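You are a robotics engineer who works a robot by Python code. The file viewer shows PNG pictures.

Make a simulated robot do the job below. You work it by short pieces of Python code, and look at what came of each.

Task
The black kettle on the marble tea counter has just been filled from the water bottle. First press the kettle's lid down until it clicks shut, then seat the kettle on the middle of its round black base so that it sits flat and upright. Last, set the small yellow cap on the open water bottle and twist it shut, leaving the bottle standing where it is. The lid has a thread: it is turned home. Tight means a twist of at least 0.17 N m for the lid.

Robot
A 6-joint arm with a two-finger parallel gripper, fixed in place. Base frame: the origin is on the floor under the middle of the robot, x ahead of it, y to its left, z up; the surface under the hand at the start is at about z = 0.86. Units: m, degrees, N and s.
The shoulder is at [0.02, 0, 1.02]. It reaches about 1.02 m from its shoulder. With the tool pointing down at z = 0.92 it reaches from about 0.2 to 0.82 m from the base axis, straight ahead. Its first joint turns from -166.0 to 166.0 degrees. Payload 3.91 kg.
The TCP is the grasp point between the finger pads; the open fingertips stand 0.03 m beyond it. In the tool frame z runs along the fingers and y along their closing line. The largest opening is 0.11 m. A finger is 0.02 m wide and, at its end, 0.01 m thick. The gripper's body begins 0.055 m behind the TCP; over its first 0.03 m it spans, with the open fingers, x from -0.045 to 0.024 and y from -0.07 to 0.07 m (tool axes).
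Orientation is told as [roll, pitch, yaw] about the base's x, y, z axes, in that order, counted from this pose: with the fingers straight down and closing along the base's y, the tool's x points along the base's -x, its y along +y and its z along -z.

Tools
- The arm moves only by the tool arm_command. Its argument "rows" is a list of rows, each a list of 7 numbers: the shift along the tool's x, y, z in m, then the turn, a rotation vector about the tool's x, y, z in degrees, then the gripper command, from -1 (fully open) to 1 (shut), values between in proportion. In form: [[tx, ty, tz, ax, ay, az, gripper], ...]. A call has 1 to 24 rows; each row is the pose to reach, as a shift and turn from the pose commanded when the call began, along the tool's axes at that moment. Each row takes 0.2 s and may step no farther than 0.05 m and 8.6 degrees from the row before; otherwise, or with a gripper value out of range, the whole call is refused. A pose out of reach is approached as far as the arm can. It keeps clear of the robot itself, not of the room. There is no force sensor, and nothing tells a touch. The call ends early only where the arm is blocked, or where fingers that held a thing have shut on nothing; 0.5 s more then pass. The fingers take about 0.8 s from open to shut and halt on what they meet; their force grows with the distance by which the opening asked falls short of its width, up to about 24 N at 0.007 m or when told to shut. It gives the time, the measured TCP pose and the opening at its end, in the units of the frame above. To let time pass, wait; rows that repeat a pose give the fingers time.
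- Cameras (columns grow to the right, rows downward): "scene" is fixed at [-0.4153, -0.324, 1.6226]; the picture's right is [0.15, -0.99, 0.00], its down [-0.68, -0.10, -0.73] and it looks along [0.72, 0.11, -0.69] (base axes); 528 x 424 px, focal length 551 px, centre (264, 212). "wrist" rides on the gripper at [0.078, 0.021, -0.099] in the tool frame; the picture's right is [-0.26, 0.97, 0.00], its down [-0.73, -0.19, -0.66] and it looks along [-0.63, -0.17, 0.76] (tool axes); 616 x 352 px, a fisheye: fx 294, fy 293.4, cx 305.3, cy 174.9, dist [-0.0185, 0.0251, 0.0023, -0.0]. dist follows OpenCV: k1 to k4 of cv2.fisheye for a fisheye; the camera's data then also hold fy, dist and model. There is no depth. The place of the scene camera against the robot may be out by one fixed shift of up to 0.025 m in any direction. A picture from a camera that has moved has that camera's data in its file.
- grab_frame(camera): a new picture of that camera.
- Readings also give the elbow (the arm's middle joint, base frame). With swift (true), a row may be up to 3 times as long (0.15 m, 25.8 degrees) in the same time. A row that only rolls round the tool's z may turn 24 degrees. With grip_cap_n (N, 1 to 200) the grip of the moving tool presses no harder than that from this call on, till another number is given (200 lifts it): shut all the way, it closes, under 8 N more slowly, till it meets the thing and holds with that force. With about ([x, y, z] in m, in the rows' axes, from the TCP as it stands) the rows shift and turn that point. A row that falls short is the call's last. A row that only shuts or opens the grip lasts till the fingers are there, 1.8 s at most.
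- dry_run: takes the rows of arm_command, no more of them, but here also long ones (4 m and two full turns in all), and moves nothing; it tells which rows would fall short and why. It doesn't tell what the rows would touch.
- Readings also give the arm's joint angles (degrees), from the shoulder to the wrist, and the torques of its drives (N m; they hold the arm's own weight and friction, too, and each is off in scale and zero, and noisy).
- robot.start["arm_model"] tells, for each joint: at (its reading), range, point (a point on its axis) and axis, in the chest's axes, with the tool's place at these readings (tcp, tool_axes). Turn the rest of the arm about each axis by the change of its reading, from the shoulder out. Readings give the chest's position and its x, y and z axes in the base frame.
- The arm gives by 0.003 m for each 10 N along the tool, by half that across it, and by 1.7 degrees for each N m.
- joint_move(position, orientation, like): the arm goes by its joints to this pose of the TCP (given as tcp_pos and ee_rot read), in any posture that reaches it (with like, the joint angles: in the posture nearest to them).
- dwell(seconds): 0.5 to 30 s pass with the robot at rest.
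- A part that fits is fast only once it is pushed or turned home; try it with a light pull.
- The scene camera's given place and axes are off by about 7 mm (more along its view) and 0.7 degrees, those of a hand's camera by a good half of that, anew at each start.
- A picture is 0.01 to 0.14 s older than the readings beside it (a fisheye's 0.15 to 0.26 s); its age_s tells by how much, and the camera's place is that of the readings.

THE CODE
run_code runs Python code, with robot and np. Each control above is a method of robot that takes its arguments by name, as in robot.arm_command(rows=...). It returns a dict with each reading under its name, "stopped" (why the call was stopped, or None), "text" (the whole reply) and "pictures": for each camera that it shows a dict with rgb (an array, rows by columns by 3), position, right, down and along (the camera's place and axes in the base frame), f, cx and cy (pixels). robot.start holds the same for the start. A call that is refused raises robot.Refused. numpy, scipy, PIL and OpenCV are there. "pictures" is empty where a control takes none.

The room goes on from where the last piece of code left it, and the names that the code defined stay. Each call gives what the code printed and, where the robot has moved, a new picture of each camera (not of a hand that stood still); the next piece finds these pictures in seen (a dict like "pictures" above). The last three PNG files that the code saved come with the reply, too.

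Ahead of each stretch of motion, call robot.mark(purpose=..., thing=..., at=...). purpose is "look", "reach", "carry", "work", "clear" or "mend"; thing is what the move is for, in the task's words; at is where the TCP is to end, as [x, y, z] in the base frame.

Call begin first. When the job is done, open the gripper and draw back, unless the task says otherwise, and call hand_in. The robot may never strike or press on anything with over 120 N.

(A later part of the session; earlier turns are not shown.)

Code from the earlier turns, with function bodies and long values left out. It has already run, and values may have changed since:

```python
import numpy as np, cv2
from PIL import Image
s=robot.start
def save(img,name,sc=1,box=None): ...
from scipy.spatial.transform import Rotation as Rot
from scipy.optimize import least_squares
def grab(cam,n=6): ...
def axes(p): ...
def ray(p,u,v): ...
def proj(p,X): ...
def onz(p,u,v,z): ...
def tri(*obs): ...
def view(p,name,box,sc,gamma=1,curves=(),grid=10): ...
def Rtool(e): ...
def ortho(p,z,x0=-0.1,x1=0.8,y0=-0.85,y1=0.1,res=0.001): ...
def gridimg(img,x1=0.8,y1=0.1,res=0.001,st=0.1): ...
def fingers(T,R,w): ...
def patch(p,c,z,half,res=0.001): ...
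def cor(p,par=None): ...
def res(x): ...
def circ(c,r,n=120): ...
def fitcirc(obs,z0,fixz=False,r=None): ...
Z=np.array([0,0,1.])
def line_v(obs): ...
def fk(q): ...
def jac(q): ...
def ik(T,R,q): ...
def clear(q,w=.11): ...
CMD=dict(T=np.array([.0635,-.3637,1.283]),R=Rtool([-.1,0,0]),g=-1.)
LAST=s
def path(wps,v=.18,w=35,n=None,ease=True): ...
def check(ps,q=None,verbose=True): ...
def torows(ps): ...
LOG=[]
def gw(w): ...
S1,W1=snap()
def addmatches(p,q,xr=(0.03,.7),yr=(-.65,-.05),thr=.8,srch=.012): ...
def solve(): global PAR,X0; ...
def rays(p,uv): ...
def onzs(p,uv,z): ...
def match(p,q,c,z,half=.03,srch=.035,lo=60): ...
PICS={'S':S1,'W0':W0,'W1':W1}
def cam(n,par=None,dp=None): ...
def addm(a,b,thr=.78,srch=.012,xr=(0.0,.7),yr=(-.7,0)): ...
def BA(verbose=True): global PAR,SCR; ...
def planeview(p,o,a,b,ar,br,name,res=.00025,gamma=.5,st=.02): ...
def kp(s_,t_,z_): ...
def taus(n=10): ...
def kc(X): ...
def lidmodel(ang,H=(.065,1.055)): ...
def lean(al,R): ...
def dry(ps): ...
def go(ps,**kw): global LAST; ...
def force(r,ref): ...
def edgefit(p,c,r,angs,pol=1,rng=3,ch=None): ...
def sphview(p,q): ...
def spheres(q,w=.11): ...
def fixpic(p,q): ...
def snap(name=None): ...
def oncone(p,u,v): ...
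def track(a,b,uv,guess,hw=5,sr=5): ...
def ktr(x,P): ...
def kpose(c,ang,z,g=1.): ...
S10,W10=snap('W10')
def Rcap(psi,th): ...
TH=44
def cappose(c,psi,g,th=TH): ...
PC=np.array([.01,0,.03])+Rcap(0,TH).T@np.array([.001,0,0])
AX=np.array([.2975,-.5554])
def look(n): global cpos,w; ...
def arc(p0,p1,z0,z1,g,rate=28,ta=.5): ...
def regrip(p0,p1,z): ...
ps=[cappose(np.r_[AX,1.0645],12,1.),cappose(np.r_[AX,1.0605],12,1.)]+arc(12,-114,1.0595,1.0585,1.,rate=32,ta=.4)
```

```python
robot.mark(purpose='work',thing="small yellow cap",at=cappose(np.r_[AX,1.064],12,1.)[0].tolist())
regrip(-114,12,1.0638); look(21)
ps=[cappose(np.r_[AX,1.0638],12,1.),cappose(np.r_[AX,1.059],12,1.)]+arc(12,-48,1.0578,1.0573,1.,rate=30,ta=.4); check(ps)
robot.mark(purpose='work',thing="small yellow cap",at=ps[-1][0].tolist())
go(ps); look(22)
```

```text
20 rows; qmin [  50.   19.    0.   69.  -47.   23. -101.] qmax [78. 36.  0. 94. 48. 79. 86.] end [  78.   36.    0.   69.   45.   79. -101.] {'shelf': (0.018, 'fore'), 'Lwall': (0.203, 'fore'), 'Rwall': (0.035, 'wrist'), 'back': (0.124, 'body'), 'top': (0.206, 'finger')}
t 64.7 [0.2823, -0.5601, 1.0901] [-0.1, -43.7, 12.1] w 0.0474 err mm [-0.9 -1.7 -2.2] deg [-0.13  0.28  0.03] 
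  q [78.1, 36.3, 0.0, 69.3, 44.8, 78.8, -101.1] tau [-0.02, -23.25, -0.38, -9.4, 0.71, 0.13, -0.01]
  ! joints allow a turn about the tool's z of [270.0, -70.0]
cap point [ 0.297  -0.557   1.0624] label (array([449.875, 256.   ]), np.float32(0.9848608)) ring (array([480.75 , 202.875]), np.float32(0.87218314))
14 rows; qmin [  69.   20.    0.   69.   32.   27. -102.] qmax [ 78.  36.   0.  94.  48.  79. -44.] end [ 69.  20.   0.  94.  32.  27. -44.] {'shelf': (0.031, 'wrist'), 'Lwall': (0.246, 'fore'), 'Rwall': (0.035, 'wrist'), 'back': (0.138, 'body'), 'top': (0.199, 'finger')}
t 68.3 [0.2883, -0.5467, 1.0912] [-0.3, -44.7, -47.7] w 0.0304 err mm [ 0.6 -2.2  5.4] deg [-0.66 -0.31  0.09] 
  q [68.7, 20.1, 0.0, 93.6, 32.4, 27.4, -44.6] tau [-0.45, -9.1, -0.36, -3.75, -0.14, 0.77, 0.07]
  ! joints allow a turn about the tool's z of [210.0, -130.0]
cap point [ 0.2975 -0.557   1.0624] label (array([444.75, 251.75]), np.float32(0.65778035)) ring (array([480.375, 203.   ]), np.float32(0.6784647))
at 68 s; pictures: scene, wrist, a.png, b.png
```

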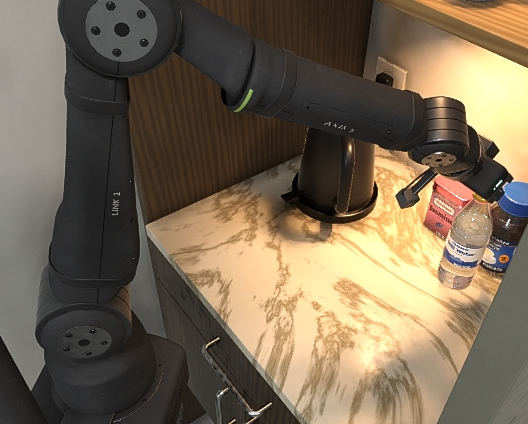

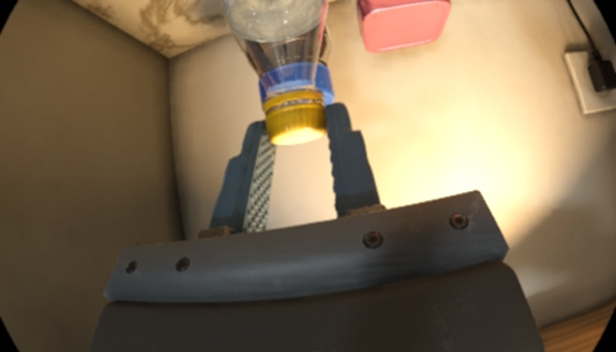

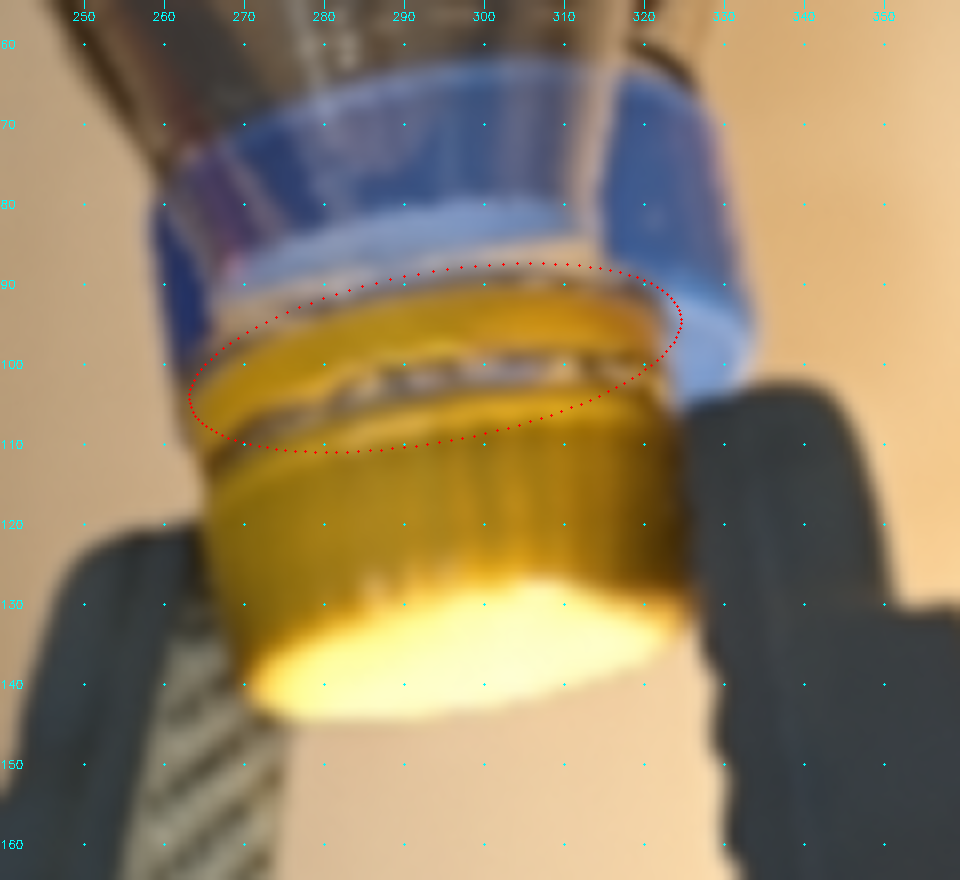

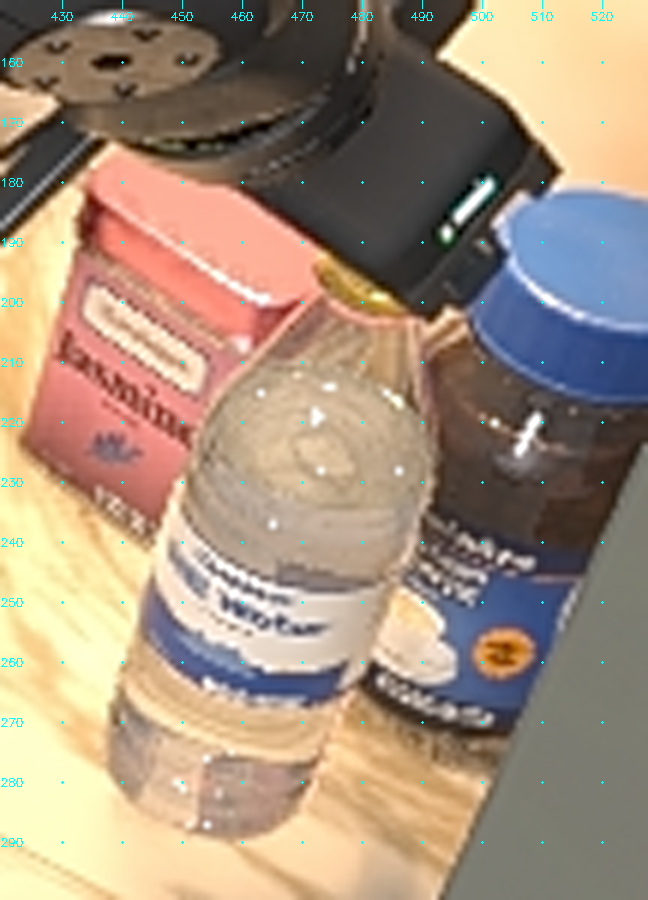

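```python
def unwrap(Sp,ax,r=.0315):
    p=cor(Sp); az0=np.degrees(np.arctan2(*(p['position'][:2]-ax)[[1,0]])); A,ZZ=np.meshgrid(np.radians(az0+np.arange(-80,80,.25)),np.arange(.975,.905,-.00025))
    uv=proj(p,np.c_[ax[0]+r*np.cos(A.ravel()),ax[1]+r*np.sin(A.ravel()),ZZ.ravel()]).astype(np.float32)
    return cv2.remap(p['rgbf'].astype(np.float32),uv[:,0].reshape(A.shape),uv[:,1].reshape(A.shape),cv2.INTER_CUBIC).clip(0,255)
def brot(Sa,Sb):
    a=unwrap(Sa,AX)[...,0];b=unwrap(Sb,AX)[...,0]; a=a-a.mean(1,keepdims=True); b=b-b.mean(1,keepdims=True)
    a=(a-cv2.GaussianBlur(a,(0,0),40,sigmaY=.1))[30:240,50:-50]; b=(b-cv2.GaussianBlur(b,(0,0),40,sigmaY=.1))[30:240,50:-50]; n=a.shape[1]; best=[]
    for sft in range(-300,301):
        x=a[:,max(0,-sft):n-max(0,sft)]; y=b[:,max(0,sft):n-max(0,-sft)]; best.append((x*y).sum()/np.sqrt((x*x).sum()*(y*y).sum()))
    i=int(np.argmax(best)); return (i-300)/4,round(float(best[i]),2)
print(brot(S1,S20),brot(S1,S22))
Image.fromarray(np.vstack([unwrap(S1,AX),unwrap(S22,AX)]).astype(np.uint8)).save('a.png')
def greg(q):
    T,R,P,A=fk(q); cols=[]
    for X,last in((P[3],1),(P[4],3),(P[5],3),(T-.1*R[:,2],6),(T-.1*R[:,2]+.05*R[:,0],6),(T-.1*R[:,2]+.05*R[:,1],6)):
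        cols.append([np.cross(A[i],X-P[i])[2] if i<=last else 0 for i in range(7)])
    return np.c_[np.array(cols).T,np.eye(7)]
free=[s]+[LOG[i][1] for i in(0,1,2,4,5,10,11,12,13,14,15,18,20)]
wt=1/np.array([.5,.6,1,.35,.2,.2,.035])
Aa=np.vstack([greg(r['joint angles'])*wt[:,None] for r in free]); bb=np.concatenate([np.array(r['joint torques'])*wt for r in free]); GM=np.linalg.lstsq(Aa,bb,rcond=None)[0]; print(GM,((Aa@GM-bb).reshape(-1,7)/wt).std(0))
def wrench(r):
    q=r['joint angles']; d=np.array(r['joint torques'])-greg(q)@GM; T,R,P,A=fk(q); X=T+R@PC+.006*Z
    J=np.c_[np.cross(A,X-P),A]; x=np.linalg.lstsq(np.vstack([J*wt[:,None],np.diag([.1,.1,.01,1/.15,1/.15,1/.5])]),np.r_[d*wt,np.zeros(6)],rcond=None)[0]; return x.round(2),d.round(2)
for i in(16,17,19,21): print(i+1,*wrench(LOG[i][1]))
ims=[]
for n in('W17','W19','W21','W22'):
    view(PICS[n],'b.png',(250,70,345,155),6,1,grid=10); ims.append(np.array(Image.open('b.png')))
Image.fromarray(np.vstack([np.hstack(ims[:2]),np.hstack(ims[2:])])).save('b.png')
```

```text
(-0.25, 0.95) (-46.75, 0.48)
[17.862  25.4057  5.2571 10.6736 -0.0241 -0.3301  0.2186 -1.0482 -0.2721
 -0.477  -0.0373 -0.0805  0.0178] [0.2733 0.4882 0.0715 0.3745 0.1057 0.0785 0.0315]
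17 [ -1.    -1.17 -11.99  -0.03  -0.05   0.02] [ 1.01  7.11 -0.08  4.52 -1.81 -0.57 -0.05]
18 [ 2.38  0.02 -8.74  0.01 -0.09 -0.07] [-1.03  4.97 -0.12  3.32  1.53 -0.5   0.11]
20 [  3.15   0.43 -12.53   0.    -0.03  -0.18] [-1.64  7.61 -0.09  4.86  2.06 -0.38  0.16]
22 [  1.79  -0.57 -12.13   0.03  -0.03  -0.04] [-0.67  7.69 -0.09  5.63 -0.33  1.4   0.06]
at 68 s; pictures: a.png, b.png
```

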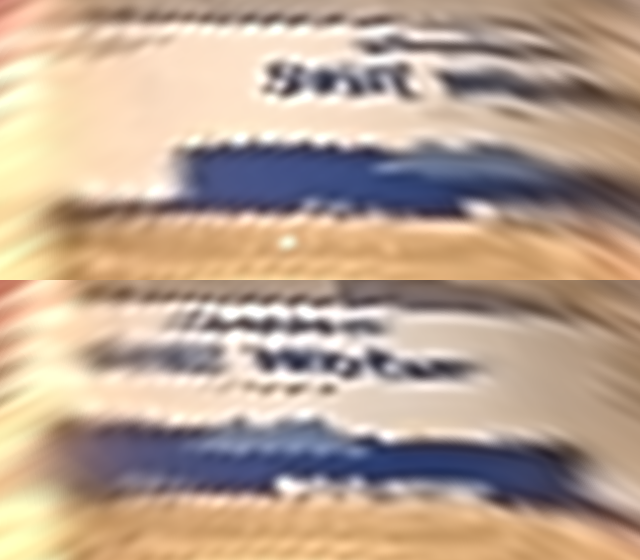

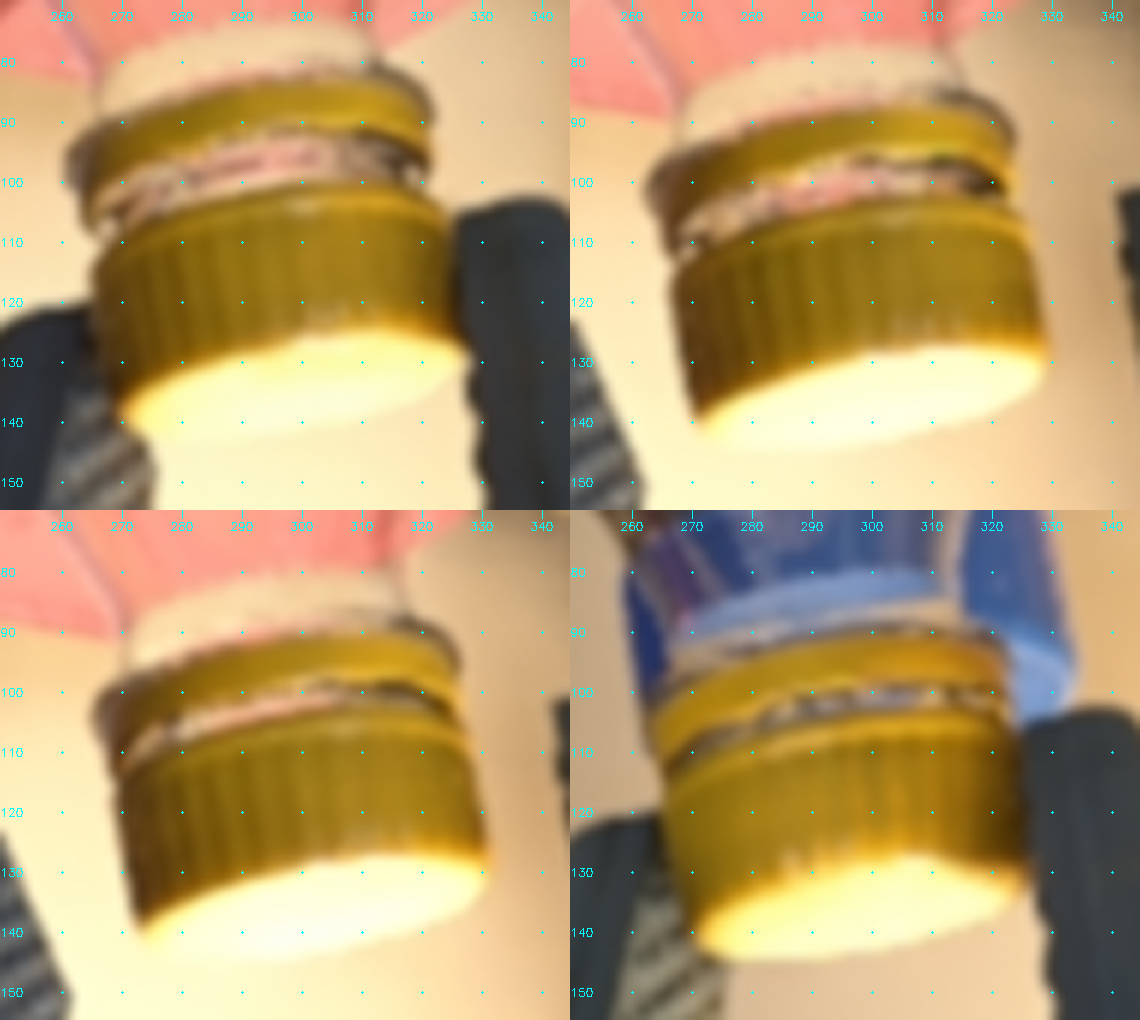

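```python
rowsA=[];rowsb=[]; wv=1/np.r_[[.001]*3,[.003]*3]
for i in(3,6,7,16,17,19,21):
    c,r=LOG[i]; q=r['joint angles']; d=np.array(r['joint torques'])-greg(q)@GM; J=jac(q); p=PICS['W%d'%(i+1)]
    e=np.r_[p['T']-c['T'],Rot.from_matrix(p['R']@c['R'].T).as_rotvec()]
    print(i+1,np.degrees(np.linalg.pinv(J)@e).round(2),d.round(2))
    rowsA.append(np.c_[-J*d,np.eye(6)[:,:3]]*wv[:,None]);rowsb.append(e*wv)
for i in(0,2,4,10,11,14,15,18,20):
    c,r=LOG[i];p=PICS['W%d'%(i+1)]; e=np.r_[p['T']-c['T'],Rot.from_matrix(p['R']@c['R'].T).as_rotvec()]; rowsA.append(np.c_[np.zeros((6,7)),np.eye(6)[:,:3]]*wv[:,None]);rowsb.append(e*wv)
CC=np.linalg.lstsq(np.vstack(rowsA),np.concatenate(rowsb),rcond=None)[0]; print(np.degrees(CC[:7]),CC[7:]); print(((np.vstack(rowsA)@CC-np.concatenate(rowsb)).reshape(-1,6)).round(1))
def give(psi,P):
    T_,R_,_=cappose(np.r_[AX,1.0625],psi,1); q=ik(T_,R_,LAST['joint angles']); T,R,Pp,A=fk(q); d=np.cross(A,T+R@PC-Pp)@(-P*Z); e=-jac(q)@(d*CC[:7]); return e, e[:3]+np.cross(e[3:],R@PC)
for psi in(14,-10,-48,-114): e,ec=give(psi,30); print(psi,(ec*1e3).round(1),np.degrees(e[3:]).round(2))
```

```text
4 [-0.03 -0.09 -0.   -1.71 -0.14  1.94 -0.35] [-0.06  9.94 -0.02 12.39  0.94 -2.62  0.07]
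7 [ 0.2  -0.06  0.    0.25  0.42 -0.81 -0.1 ] [-0.64 -3.05  0.03 -3.5  -0.61  1.93  0.04]
8 [ 0.11  0.3  -0.   -0.65 -0.75  0.99  0.68] [-0.48 -7.45 -0.01 -6.5   1.7  -0.65 -0.02]
17 [ 0.11 -0.08  0.   -0.41  0.13  0.49  0.12] [ 1.01  7.11 -0.08  4.52 -1.81 -0.57 -0.05]
18 [-0.15 -0.21 -0.    0.02 -0.64  0.17 -0.09] [-1.03  4.97 -0.12  3.32  1.53 -0.5   0.11]
20 [-0.18 -0.27  0.   -0.07 -0.53  0.15  0.15] [-1.64  7.61 -0.09  4.86  2.06 -0.38  0.16]
22 [ 0.11 -0.28  0.   -0.17  0.49 -0.09 -0.6 ] [-0.67  7.69 -0.09  5.63 -0.33  1.4   0.06]
[-0.0485  0.0132  0.      0.0566  0.1842  0.3239  1.4076] [-0.0001 -0.0003  0.0005]
[[-1.9  0.8 -6.1 -0.8 -0.4 -0.5]
 [ 0.1  0.1  0.5 -0.7  2.1  1.8]
 [-1.5  4.  -3.9  0.  -1.   1.5]
 [ 0.9 -0.4 -0.  -0.5 -0.9 -1. ]
 [ 0.3 -1.1 -0.2  1.1 -1.5 -0.9]
 [ 0.1 -1.6 -0.1  0.9  0.5  0.8]
 [ 0.9 -1.8  0.2 -1.1  0.4 -1.3]
 [-0.9 -0.9  0.8  0.6 -1.1 -0.3]
 [-0.4  0.   0.2 -0.  -1.6 -0.4]
 [ 1.2 -0.3  2.  -1.1 -0.6  0.6]
 [ 1.1  0.4  2.1 -0.3 -0.3  0.4]
 [ 0.1 -0.7 -0.6  1.2 -0.8 -0.9]
 [-0.4 -0.6  1.8 -0.6 -1.5 -0.3]
 [-0.1  0.3  0.9 -0.9 -0.5 -0.3]
 [ 0.1  0.5  0.7 -0.7 -0.3 -0.4]
 [ 0.3  1.2  1.8  1.  -1.5 -0.4]]
14 [ 3.1 -1.9  9. ] [-0.44 -0.98 -0.  ]
-10 [ 2.9 -4.4  9.7] [-0.82 -0.9  -0.29]
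-48 [ 1.7 -8.7 12.6] [-1.89 -0.78 -0.64]
-114 [ 2.1 -5.1  9.8] [-1.23 -0.17  0.33]
at 68 s; pictures: none, as the robot has not moved
```

```python
ps=[cappose(np.r_[AX,1.0615],-48,1.),cappose(np.r_[AX,1.063],-48,1.)]+arc(-48,13,1.0632,1.0635,1.,rate=32,ta=.4); check(ps)
robot.mark(purpose='mend',thing="water bottle",at=ps[-1][0].tolist())
go(ps); look(23); print(brot(S1,S23),wrench(LAST))
```

```text
14 rows; qmin [  69.   20.    0.   69.   31.   28. -102.] qmax [ 78.  37.   0.  93.  48.  80. -43.] end [  78.   37.    0.   69.   45.   80. -102.] {'shelf': (0.031, 'wrist'), 'Lwall': (0.246, 'fore'), 'Rwall': (0.034, 'wrist'), 'back': (0.137, 'body'), 'top': (0.203, 'finger')}
t 71.4 [0.2826, -0.5575, 1.0918] [0.4, -44.0, 12.7] w 0.0304 err mm [-0.6  1.2 -0.2] deg [ 0.28  0.06 -0.02] 
  q [78.2, 36.7, 0.0, 68.8, 44.8, 80.0, -101.5] tau [0.73, -22.2, -0.38, -9.3, 0.6, -0.58, -0.26]
  ! joints allow a turn about the tool's z of [270.0, -70.0]
cap point [ 0.2966 -0.5548  1.063 ] label (array([452.375, 258.25 ]), np.float32(0.8970325)) ring (array([480.375, 203.   ]), np.float32(0.84535336))
(12.75, 0.63) (array([ 0.37, -2.86, -1.87, -0.06, -0.08,  0.27]), array([ 0.51,  1.01, -0.11, -0.02, -0.09, -0.64, -0.27]))
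at 71 s; pictures: scene, wrist, a.png, b.png
```

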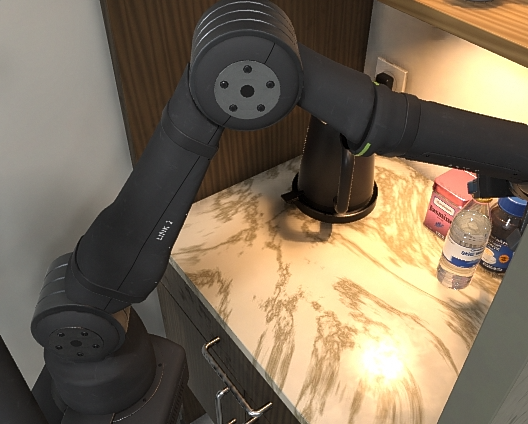

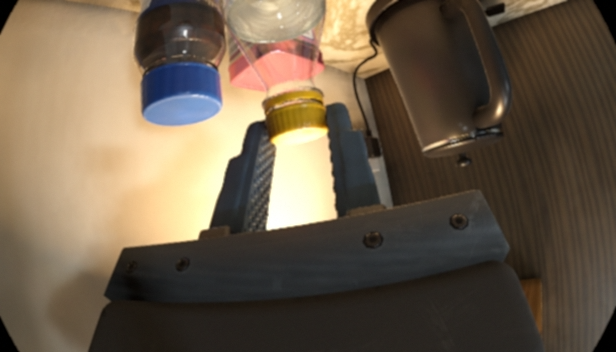

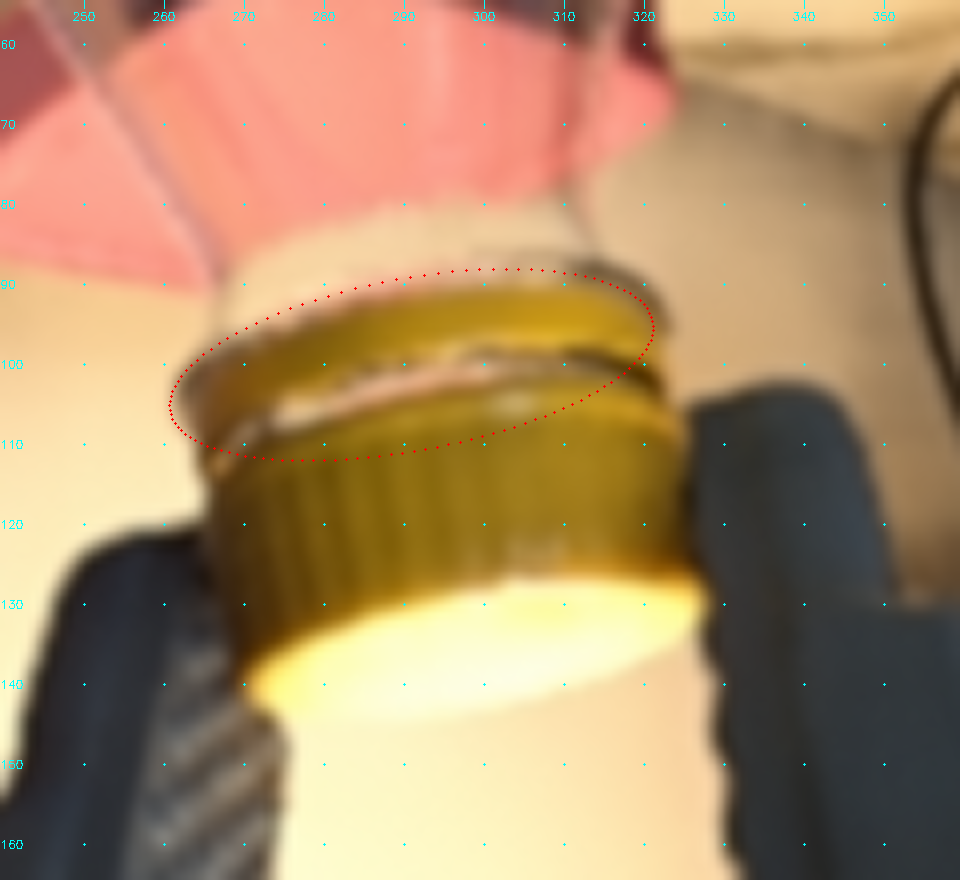

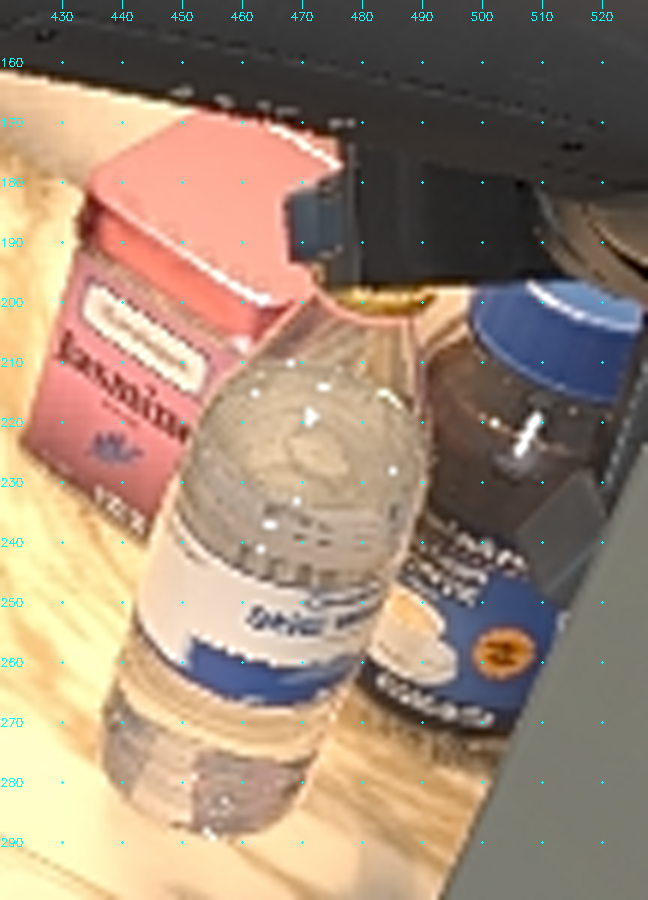

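```python
AX0=AX.copy()
def pp(psi,z,off=(0,0),th=TH): return cappose(np.r_[AX0+off,z],psi,1.,th)
off=np.array([.0008,.0005])
ps=[pp(13,1.0605,off*.3,43.8),pp(13,1.0565,off*.7,43.5),pp(13,1.0535,off,43.3)]
robot.mark(purpose='work',thing="small yellow cap",at=pp(-8,1.0625)[0].tolist())
go(ps); look(24); print(brot(S1,S24),wrench(LAST))
```

```text
t 72.3 [0.2825, -0.5575, 1.0915] [-0.2, -44.1, 13.4] w 0.0304 err mm [-1.9  0.6  9.3] deg [ 0.04 -0.81  0.26] 
  q [78.2, 36.7, 0.0, 69.0, 45.0, 79.7, -102.2] tau [1.09, -8.18, -0.35, -0.47, -2.96, -1.32, -0.18]
  ! joints allow a turn about the tool's z of [270.0, -70.0]
cap point [ 0.2969 -0.5548  1.0623] label (array([452.375, 258.25 ]), np.float32(0.8964992)) ring (array([480.5  , 203.125]), np.float32(0.8487934))
(13.0, 0.63) (array([ -0.17,  -2.59, -25.16,  -0.05,  -0.08,   0.17]), array([ 0.87, 15.02, -0.08,  8.8 , -3.65, -1.38, -0.19]))
at 72 s; pictures: scene, wrist, a.png, b.png
```

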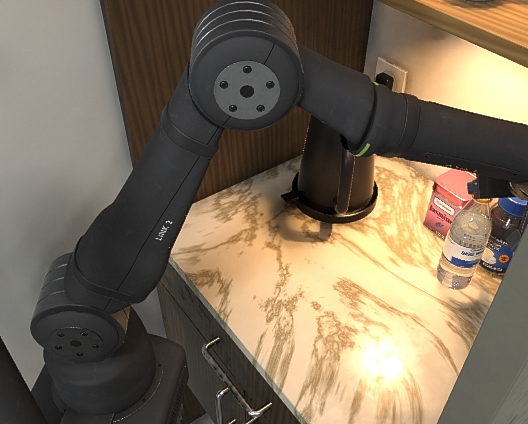

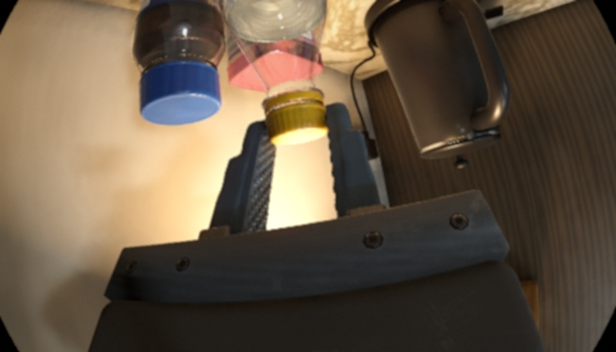

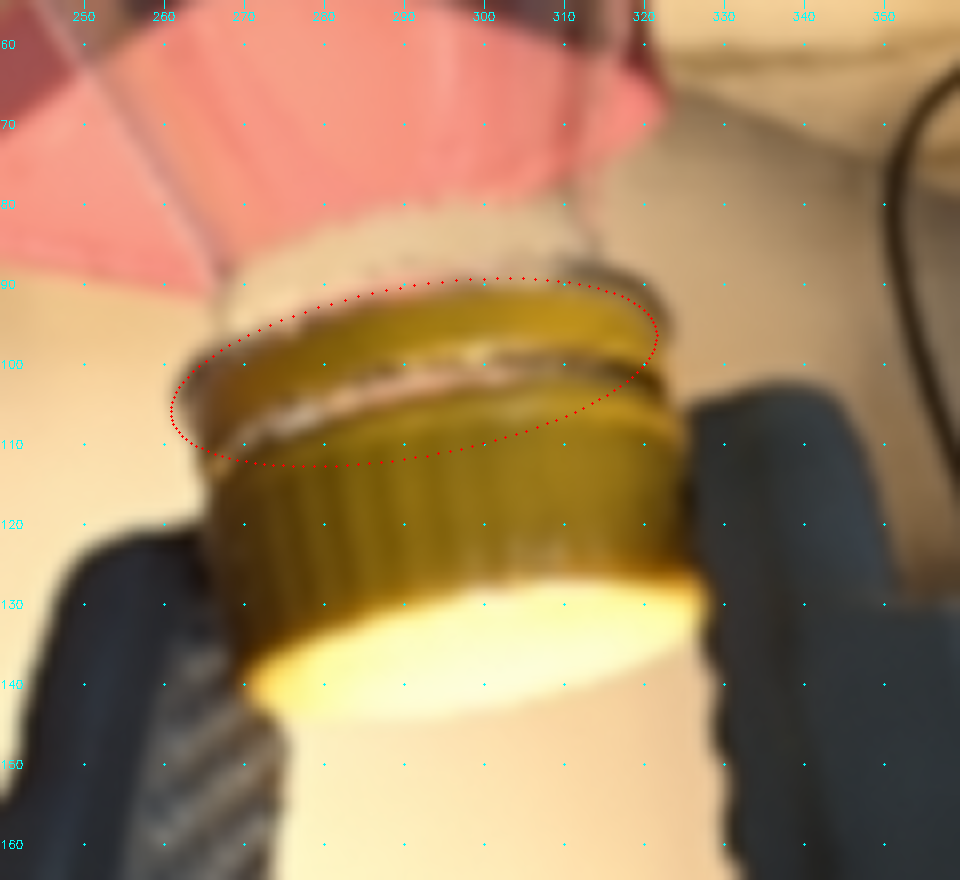

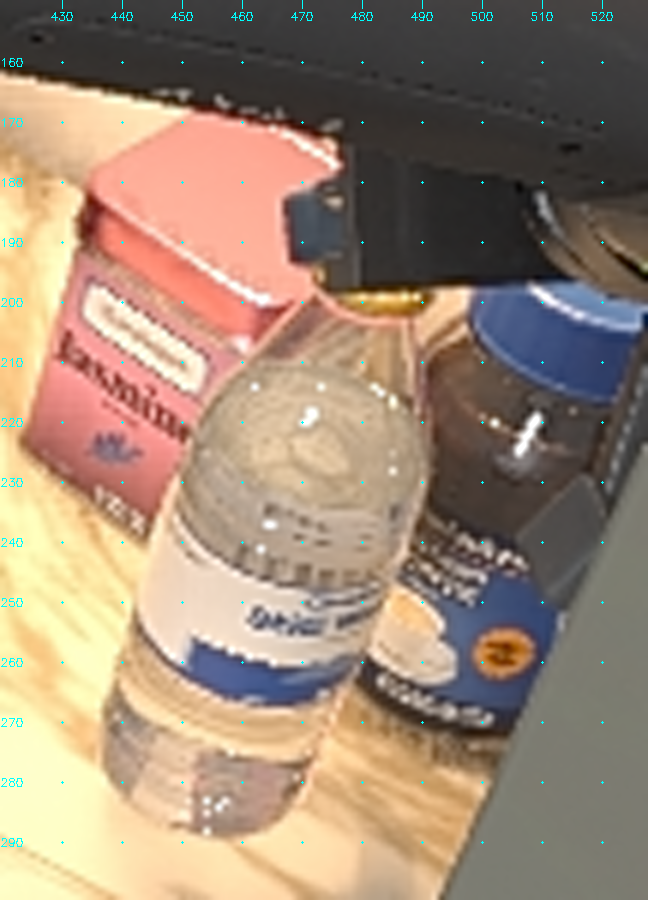

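```python
ps=[pp(p,1.0525,off,43.3) for p in(12,9.5,6.5,3.5,.5,-2.5,-5.5,-7)]
go(ps); look(25); print(brot(S1,S25),brot(S24,S25),wrench(LAST))
```

```text
t 74.2 [0.2824, -0.5543, 1.0893] [-0.6, -44.0, -6.2] w 0.0304 err mm [-1.7 -1.1  8.1] deg [-0.51 -0.65  0.39] 
  q [77.3, 29.9, 0.0, 79.4, 47.4, 62.7, -90.7] tau [-0.07, -9.61, -0.43, -0.89, -1.97, 0.04, 0.05]
  ! joints allow a turn about the tool's z of [260.0, -80.0]
cap point [ 0.2968 -0.5566  1.0618] label (array([450.375, 256.125]), np.float32(0.9811045)) ring (array([481.125, 203.   ]), np.float32(0.8177586))
(1.0, 0.71) (-11.5, 0.6) (array([  0.02,   1.22, -18.8 ,  -0.03,  -0.  ,  -0.08]), array([-0.29, 11.04, -0.16,  8.4 , -2.6 ,  0.13,  0.04]))
at 74 s; pictures: scene, wrist, a.png, b.png
```

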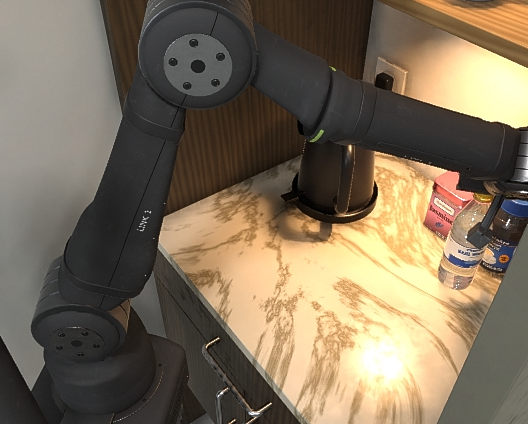

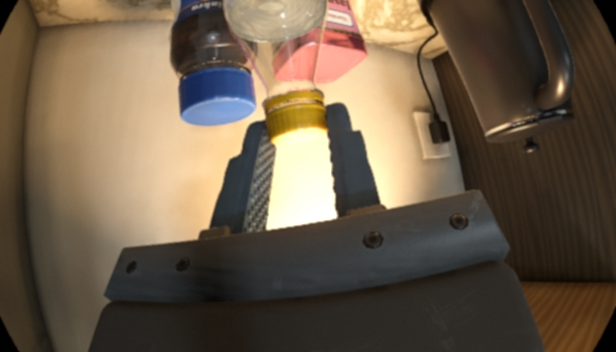

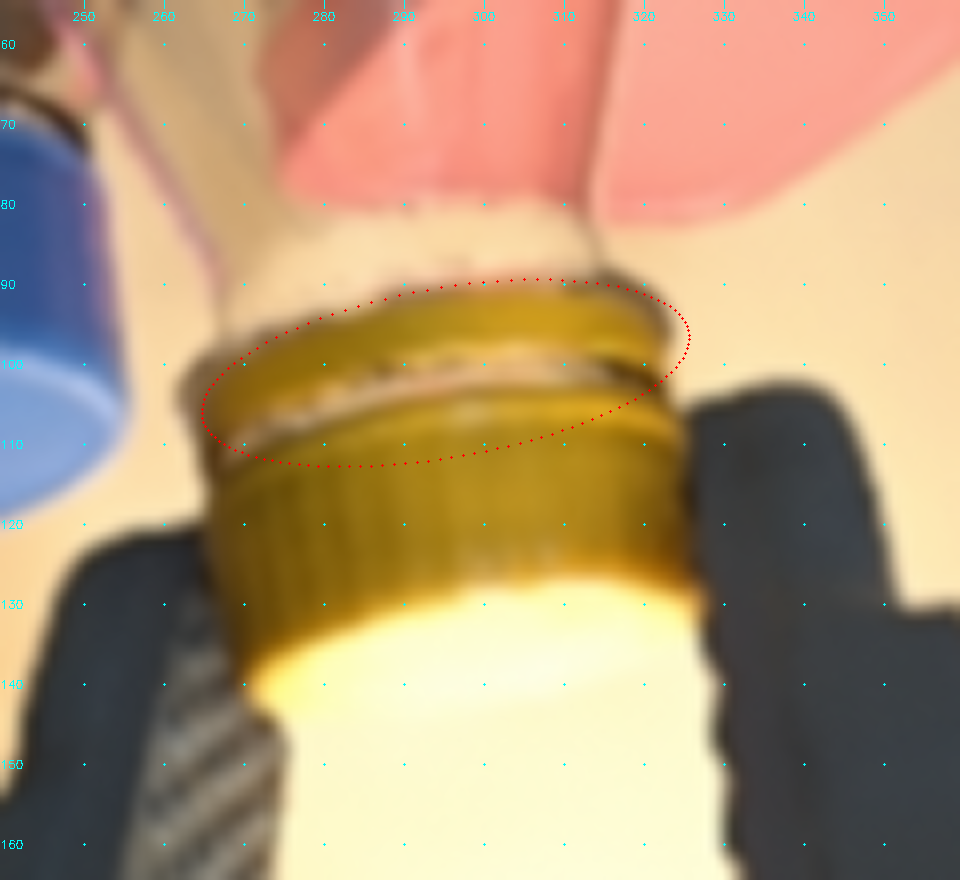

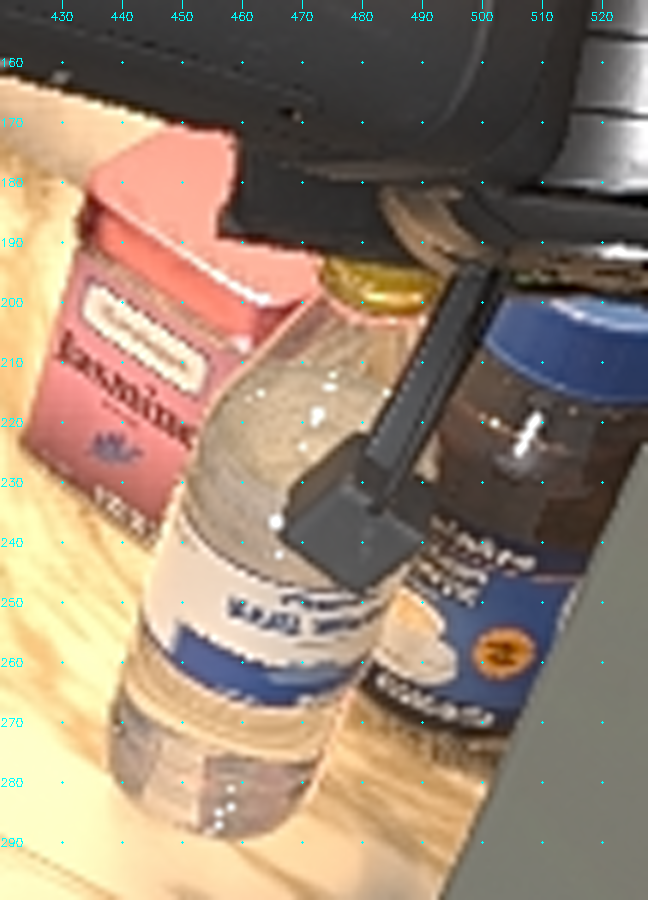

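```python
def pq(psi,z,off,th,roll):
    Rr=Rot.from_rotvec(np.radians(roll)*np.array([np.cos(np.radians(psi)),np.sin(np.radians(psi)),0])).as_matrix()@Rcap(psi,th); return (np.r_[AX0+off,z]-Rr@PC,Rr,1.)
off2=np.array([.002,.0012])
ps=[pq(-7,1.049,(off+off2)/2,43.1,.3),pq(-7,1.046,off2,42.9,.6)]+[pq(p,1.046,off2,42.9,.6) for p in(-8,-10,-12.5,-15,-17.5,-19)]
robot.mark(purpose='work',thing="small yellow cap",at=pp(-19,1.062)[0].tolist())
go(ps); look(26); print(brot(S1,S26),brot(S25,S26),wrench(LAST))
```

```text
t 76.2 [0.2847, -0.5506, 1.0889] [0.1, -44.1, -18.4] w 0.0306 err mm [-1.4 -0.7 14.1] deg [-0.88 -0.97  0.66] 
  q [75.7, 26.6, 0.0, 84.7, 47.9, 52.4, -82.1] tau [-0.11, 0.77, -0.32, 5.48, -3.48, -0.09, 0.17]
  ! joints allow a turn about the tool's z of [250.0, -90.0]
cap point [ 0.299  -0.5555  1.0603] label (array([448., 254.]), np.float32(0.9413323)) ring (array([481.125, 202.375]), np.float32(0.44031036))
(-10.0, 0.55) (-11.75, 0.46) (array([  1.22,  -1.12, -33.84,  -0.06,   0.05,  -0.31]), array([-0.33, 20.11, -0.05, 14.76, -4.03,  0.1 ,  0.16]))
at 76 s; pictures: scene, wrist, a.png, b.png
```

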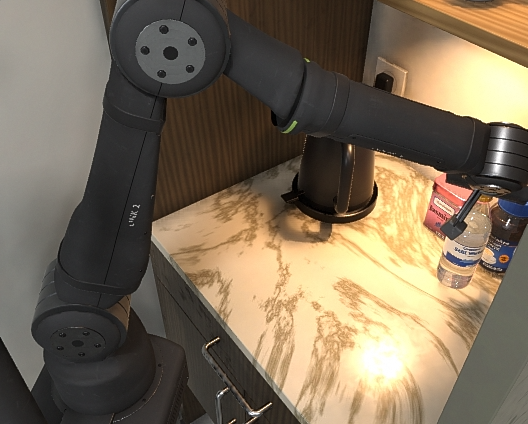

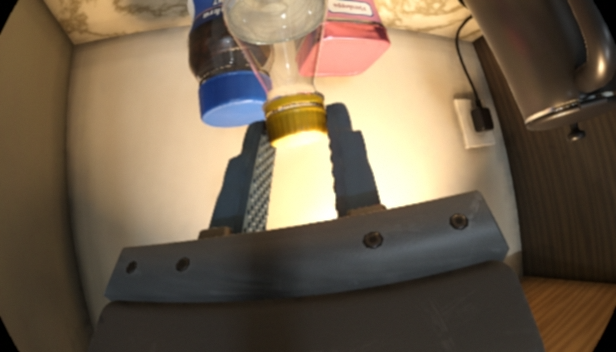

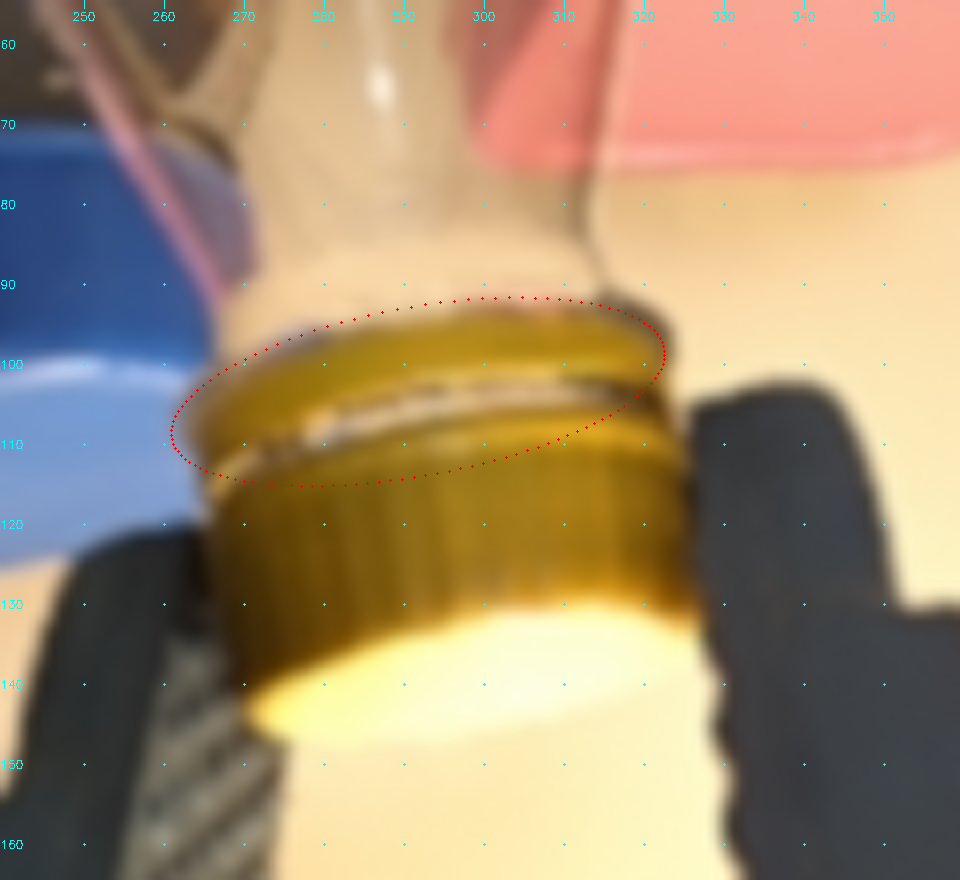

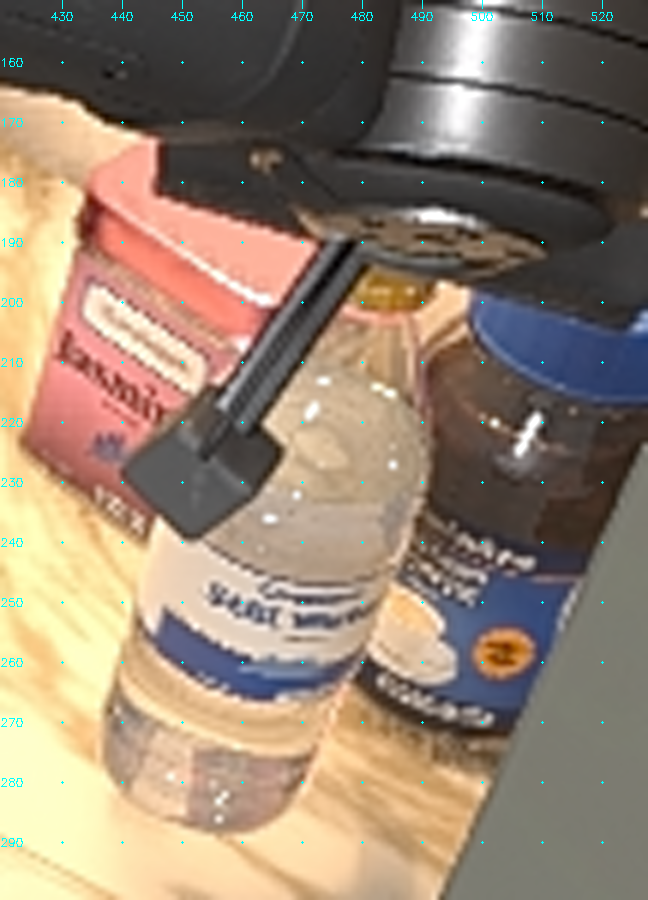

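```python
def wr2(r,sf=.5):
    q=r['joint angles']; d=np.array(r['joint torques'])-greg(q)@GM; T,R,P,A=fk(q); X=T+R@PC+.007*Z
    y=R[:,1]; f=np.cross(y,Z); Bm=np.c_[f,y,Z]
    J=np.c_[np.cross(A,X-P)@Bm,A@Bm]; w_=1/np.hypot([.7,1.5,1,.7,.15,.12,.035],.05*d)
    M=np.vstack([J*w_[:,None],np.diag([1/sf,1/sf,.01,1/.3,1/.3,1/1.])]); x=np.linalg.lstsq(M,np.r_[d*w_,np.zeros(6)],rcond=None)[0]; return x.round(2),np.sqrt(np.linalg.inv(M.T@M)[5,5]).round(2)
for i in(16,17,19,21,22,23,24,25):
    c,r=LOG[i]; p=PICS['W%d'%(i+1)]; print(i+1,*wr2(r),wr2(r,3)[0][5],'yaw lag',Rot.from_matrix(p['R']@c['R'].T).as_rotvec(degrees=True)[2].round(2))
def bpose(Sa,Sb,g0,r=.033):
    pa=cor(Sa);pb=cor(Sb); az0=np.arctan2(*(pa['position'][:2]-AX0)[[1,0]]); A,ZZ=np.meshgrid(az0+np.radians(np.arange(-55,45,1.)),np.arange(.918,.968,.001)); A=A.ravel();ZZ=ZZ.ravel()
    def sm(p,x,r):
        uv=proj(p,np.c_[AX0[0]+x[0]+r*np.cos(A+x[2]),AX0[1]+x[1]+r*np.sin(A+x[2]),ZZ])
        from scipy.ndimage import map_coordinates
        v=map_coordinates(cv2.GaussianBlur(p['rgbf'][220:300,420:510,0],(0,0),.7),[uv[:,1]-220,uv[:,0]-420],order=1); return (v-v.mean())/v.std()
    a=sm(pa,[0,0,0],r); o=least_squares(lambda x:sm(pb,x,r)-a,[0,0,np.radians(g0)],x_scale=[.001,.001,.03],diff_step=None,loss='soft_l1',f_scale=.3); return (o.x[:2]*1e3).round(1),np.degrees(o.x[2]).round(1),o.fun.std().round(2)
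for n,g in((20,0),(23,13),(24,13),(25,1),(26,-10)): print(n,bpose(S1,globals()['S%d'%n],g))
```

```text
17 [ -0.2   -0.13 -12.16  -0.22  -0.01  -0.16] 0.11 -0.02 yaw lag 0.11
18 [-0.19  0.3  -9.17  0.44  0.14  0.28] 0.11 0.02 yaw lag 0.31
20 [ -0.33   0.37 -12.9    0.41   0.13   0.18] 0.11 -0.11 yaw lag 0.15
22 [  0.09   0.19 -11.26   0.2   -0.07   0.11] 0.16 0.01 yaw lag 0.08
23 [-0.05 -0.27 -1.66 -0.53 -0.07 -0.16] 0.11 0.16 yaw lag 0.08
24 [ -0.15  -0.23 -25.09  -0.46  -0.04  -0.2 ] 0.12 0.08 yaw lag 0.29
25 [  0.05   0.09 -19.03   0.1   -0.02   0.04] 0.11 -0.05 yaw lag 0.44
26 [  0.18  -0.03 -33.34  -0.27  -0.04  -0.49] 0.11 -0.38 yaw lag 0.61
20 (array([ 0.1, -0.2]), np.float64(-1.1), np.float64(0.15))
23 (array([-0.6,  1. ]), np.float64(12.9), np.float64(0.2))
24 (array([-0.6,  1. ]), np.float64(13.0), np.float64(0.2))
25 (array([-0.4, -0.7]), np.float64(-0.2), np.float64(0.16))
26 (array([1.7, 1.1]), np.float64(-6.3), np.float64(0.28))
at 76 s; pictures: none, as the robot has not moved
```

```python
f2=np.array([np.cos(np.radians(-19)),np.sin(np.radians(-19)),0]); o3=np.array([.0017,.0006])
a=pq(-19,1.053,o3,43.4,.3); b=pq(-18.5,1.0605,o3,44,0)
end=cappose(np.r_[AX0+o3,1.10]-.15*f2,-19,-1.)
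sv=dict(CMD); CMD.update(T=b[0],R=b[1],g=gw(.06)); back=path([cappose(np.r_[AX0+o3,1.072]-.05*f2,-19,gw(.075)),end],v=.13); CMD.update(sv)
ps=[a,b,b,(b[0],b[1],gw(.06))]+back; check(ps)
robot.mark(purpose='clear',thing="small yellow cap",at=end[0].tolist())
go(ps); look(27); print(bpose(S1,S27,-6))
view(cam('W27'),'a.png',(200,20,560,230),3.5,.8,grid=50)
view(cor(S27),'b.png',(260,60,528,310),4.5,.7,grid=50)
print(track(S10,S27,(288,196),(288,196)),track(S1,S27,(503,258),(503,258)),track(S1,S27,(440,222),(440,222)))
```

```text
13 rows; qmin [ 75.  16.   0.  85.  47.  52. -91.] qmax [ 91.  27.   0.  93.  48.  65. -81.] end [ 91.  16.   0.  93.  47.  65. -91.] {'shelf': (0.038, 'wrist'), 'Lwall': (0.272, 'fore'), 'Rwall': (0.037, 'wrist'), 'back': (0.151, 'finger'), 'top': (0.195, 'finger')}
t 79.4 [0.1422, -0.5007, 1.1275] [-0.1, -44.1, -18.9] w 0.1084 err mm [-1.3  0.5 -1. ] deg [-0.1  -0.07  0.03] 
  q [91.6, 15.9, 0.0, 92.8, 47.3, 64.5, -91.3] tau [-0.03, -14.88, -0.35, -9.68, 0.67, -0.01, 0.05]
  ! joints allow a turn about the tool's z of [260.0, -80.0]
cap point [ 0.156  -0.5065  1.0997] label (array([458. , 259.5]), np.float32(0.5197428)) ring (array([478. , 204.5]), np.float32(0.5737579))
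(array([ 3. , 12.4]), np.float64(2.2), np.float64(0.97))
(array([288.   , 196.375]), np.float32(0.8350441)) (array([503., 258.]), np.float32(0.96588624)) (array([444.   , 220.875]), np.float32(0.38111377))
at 79 s; pictures: scene, wrist, a.png, b.png
```

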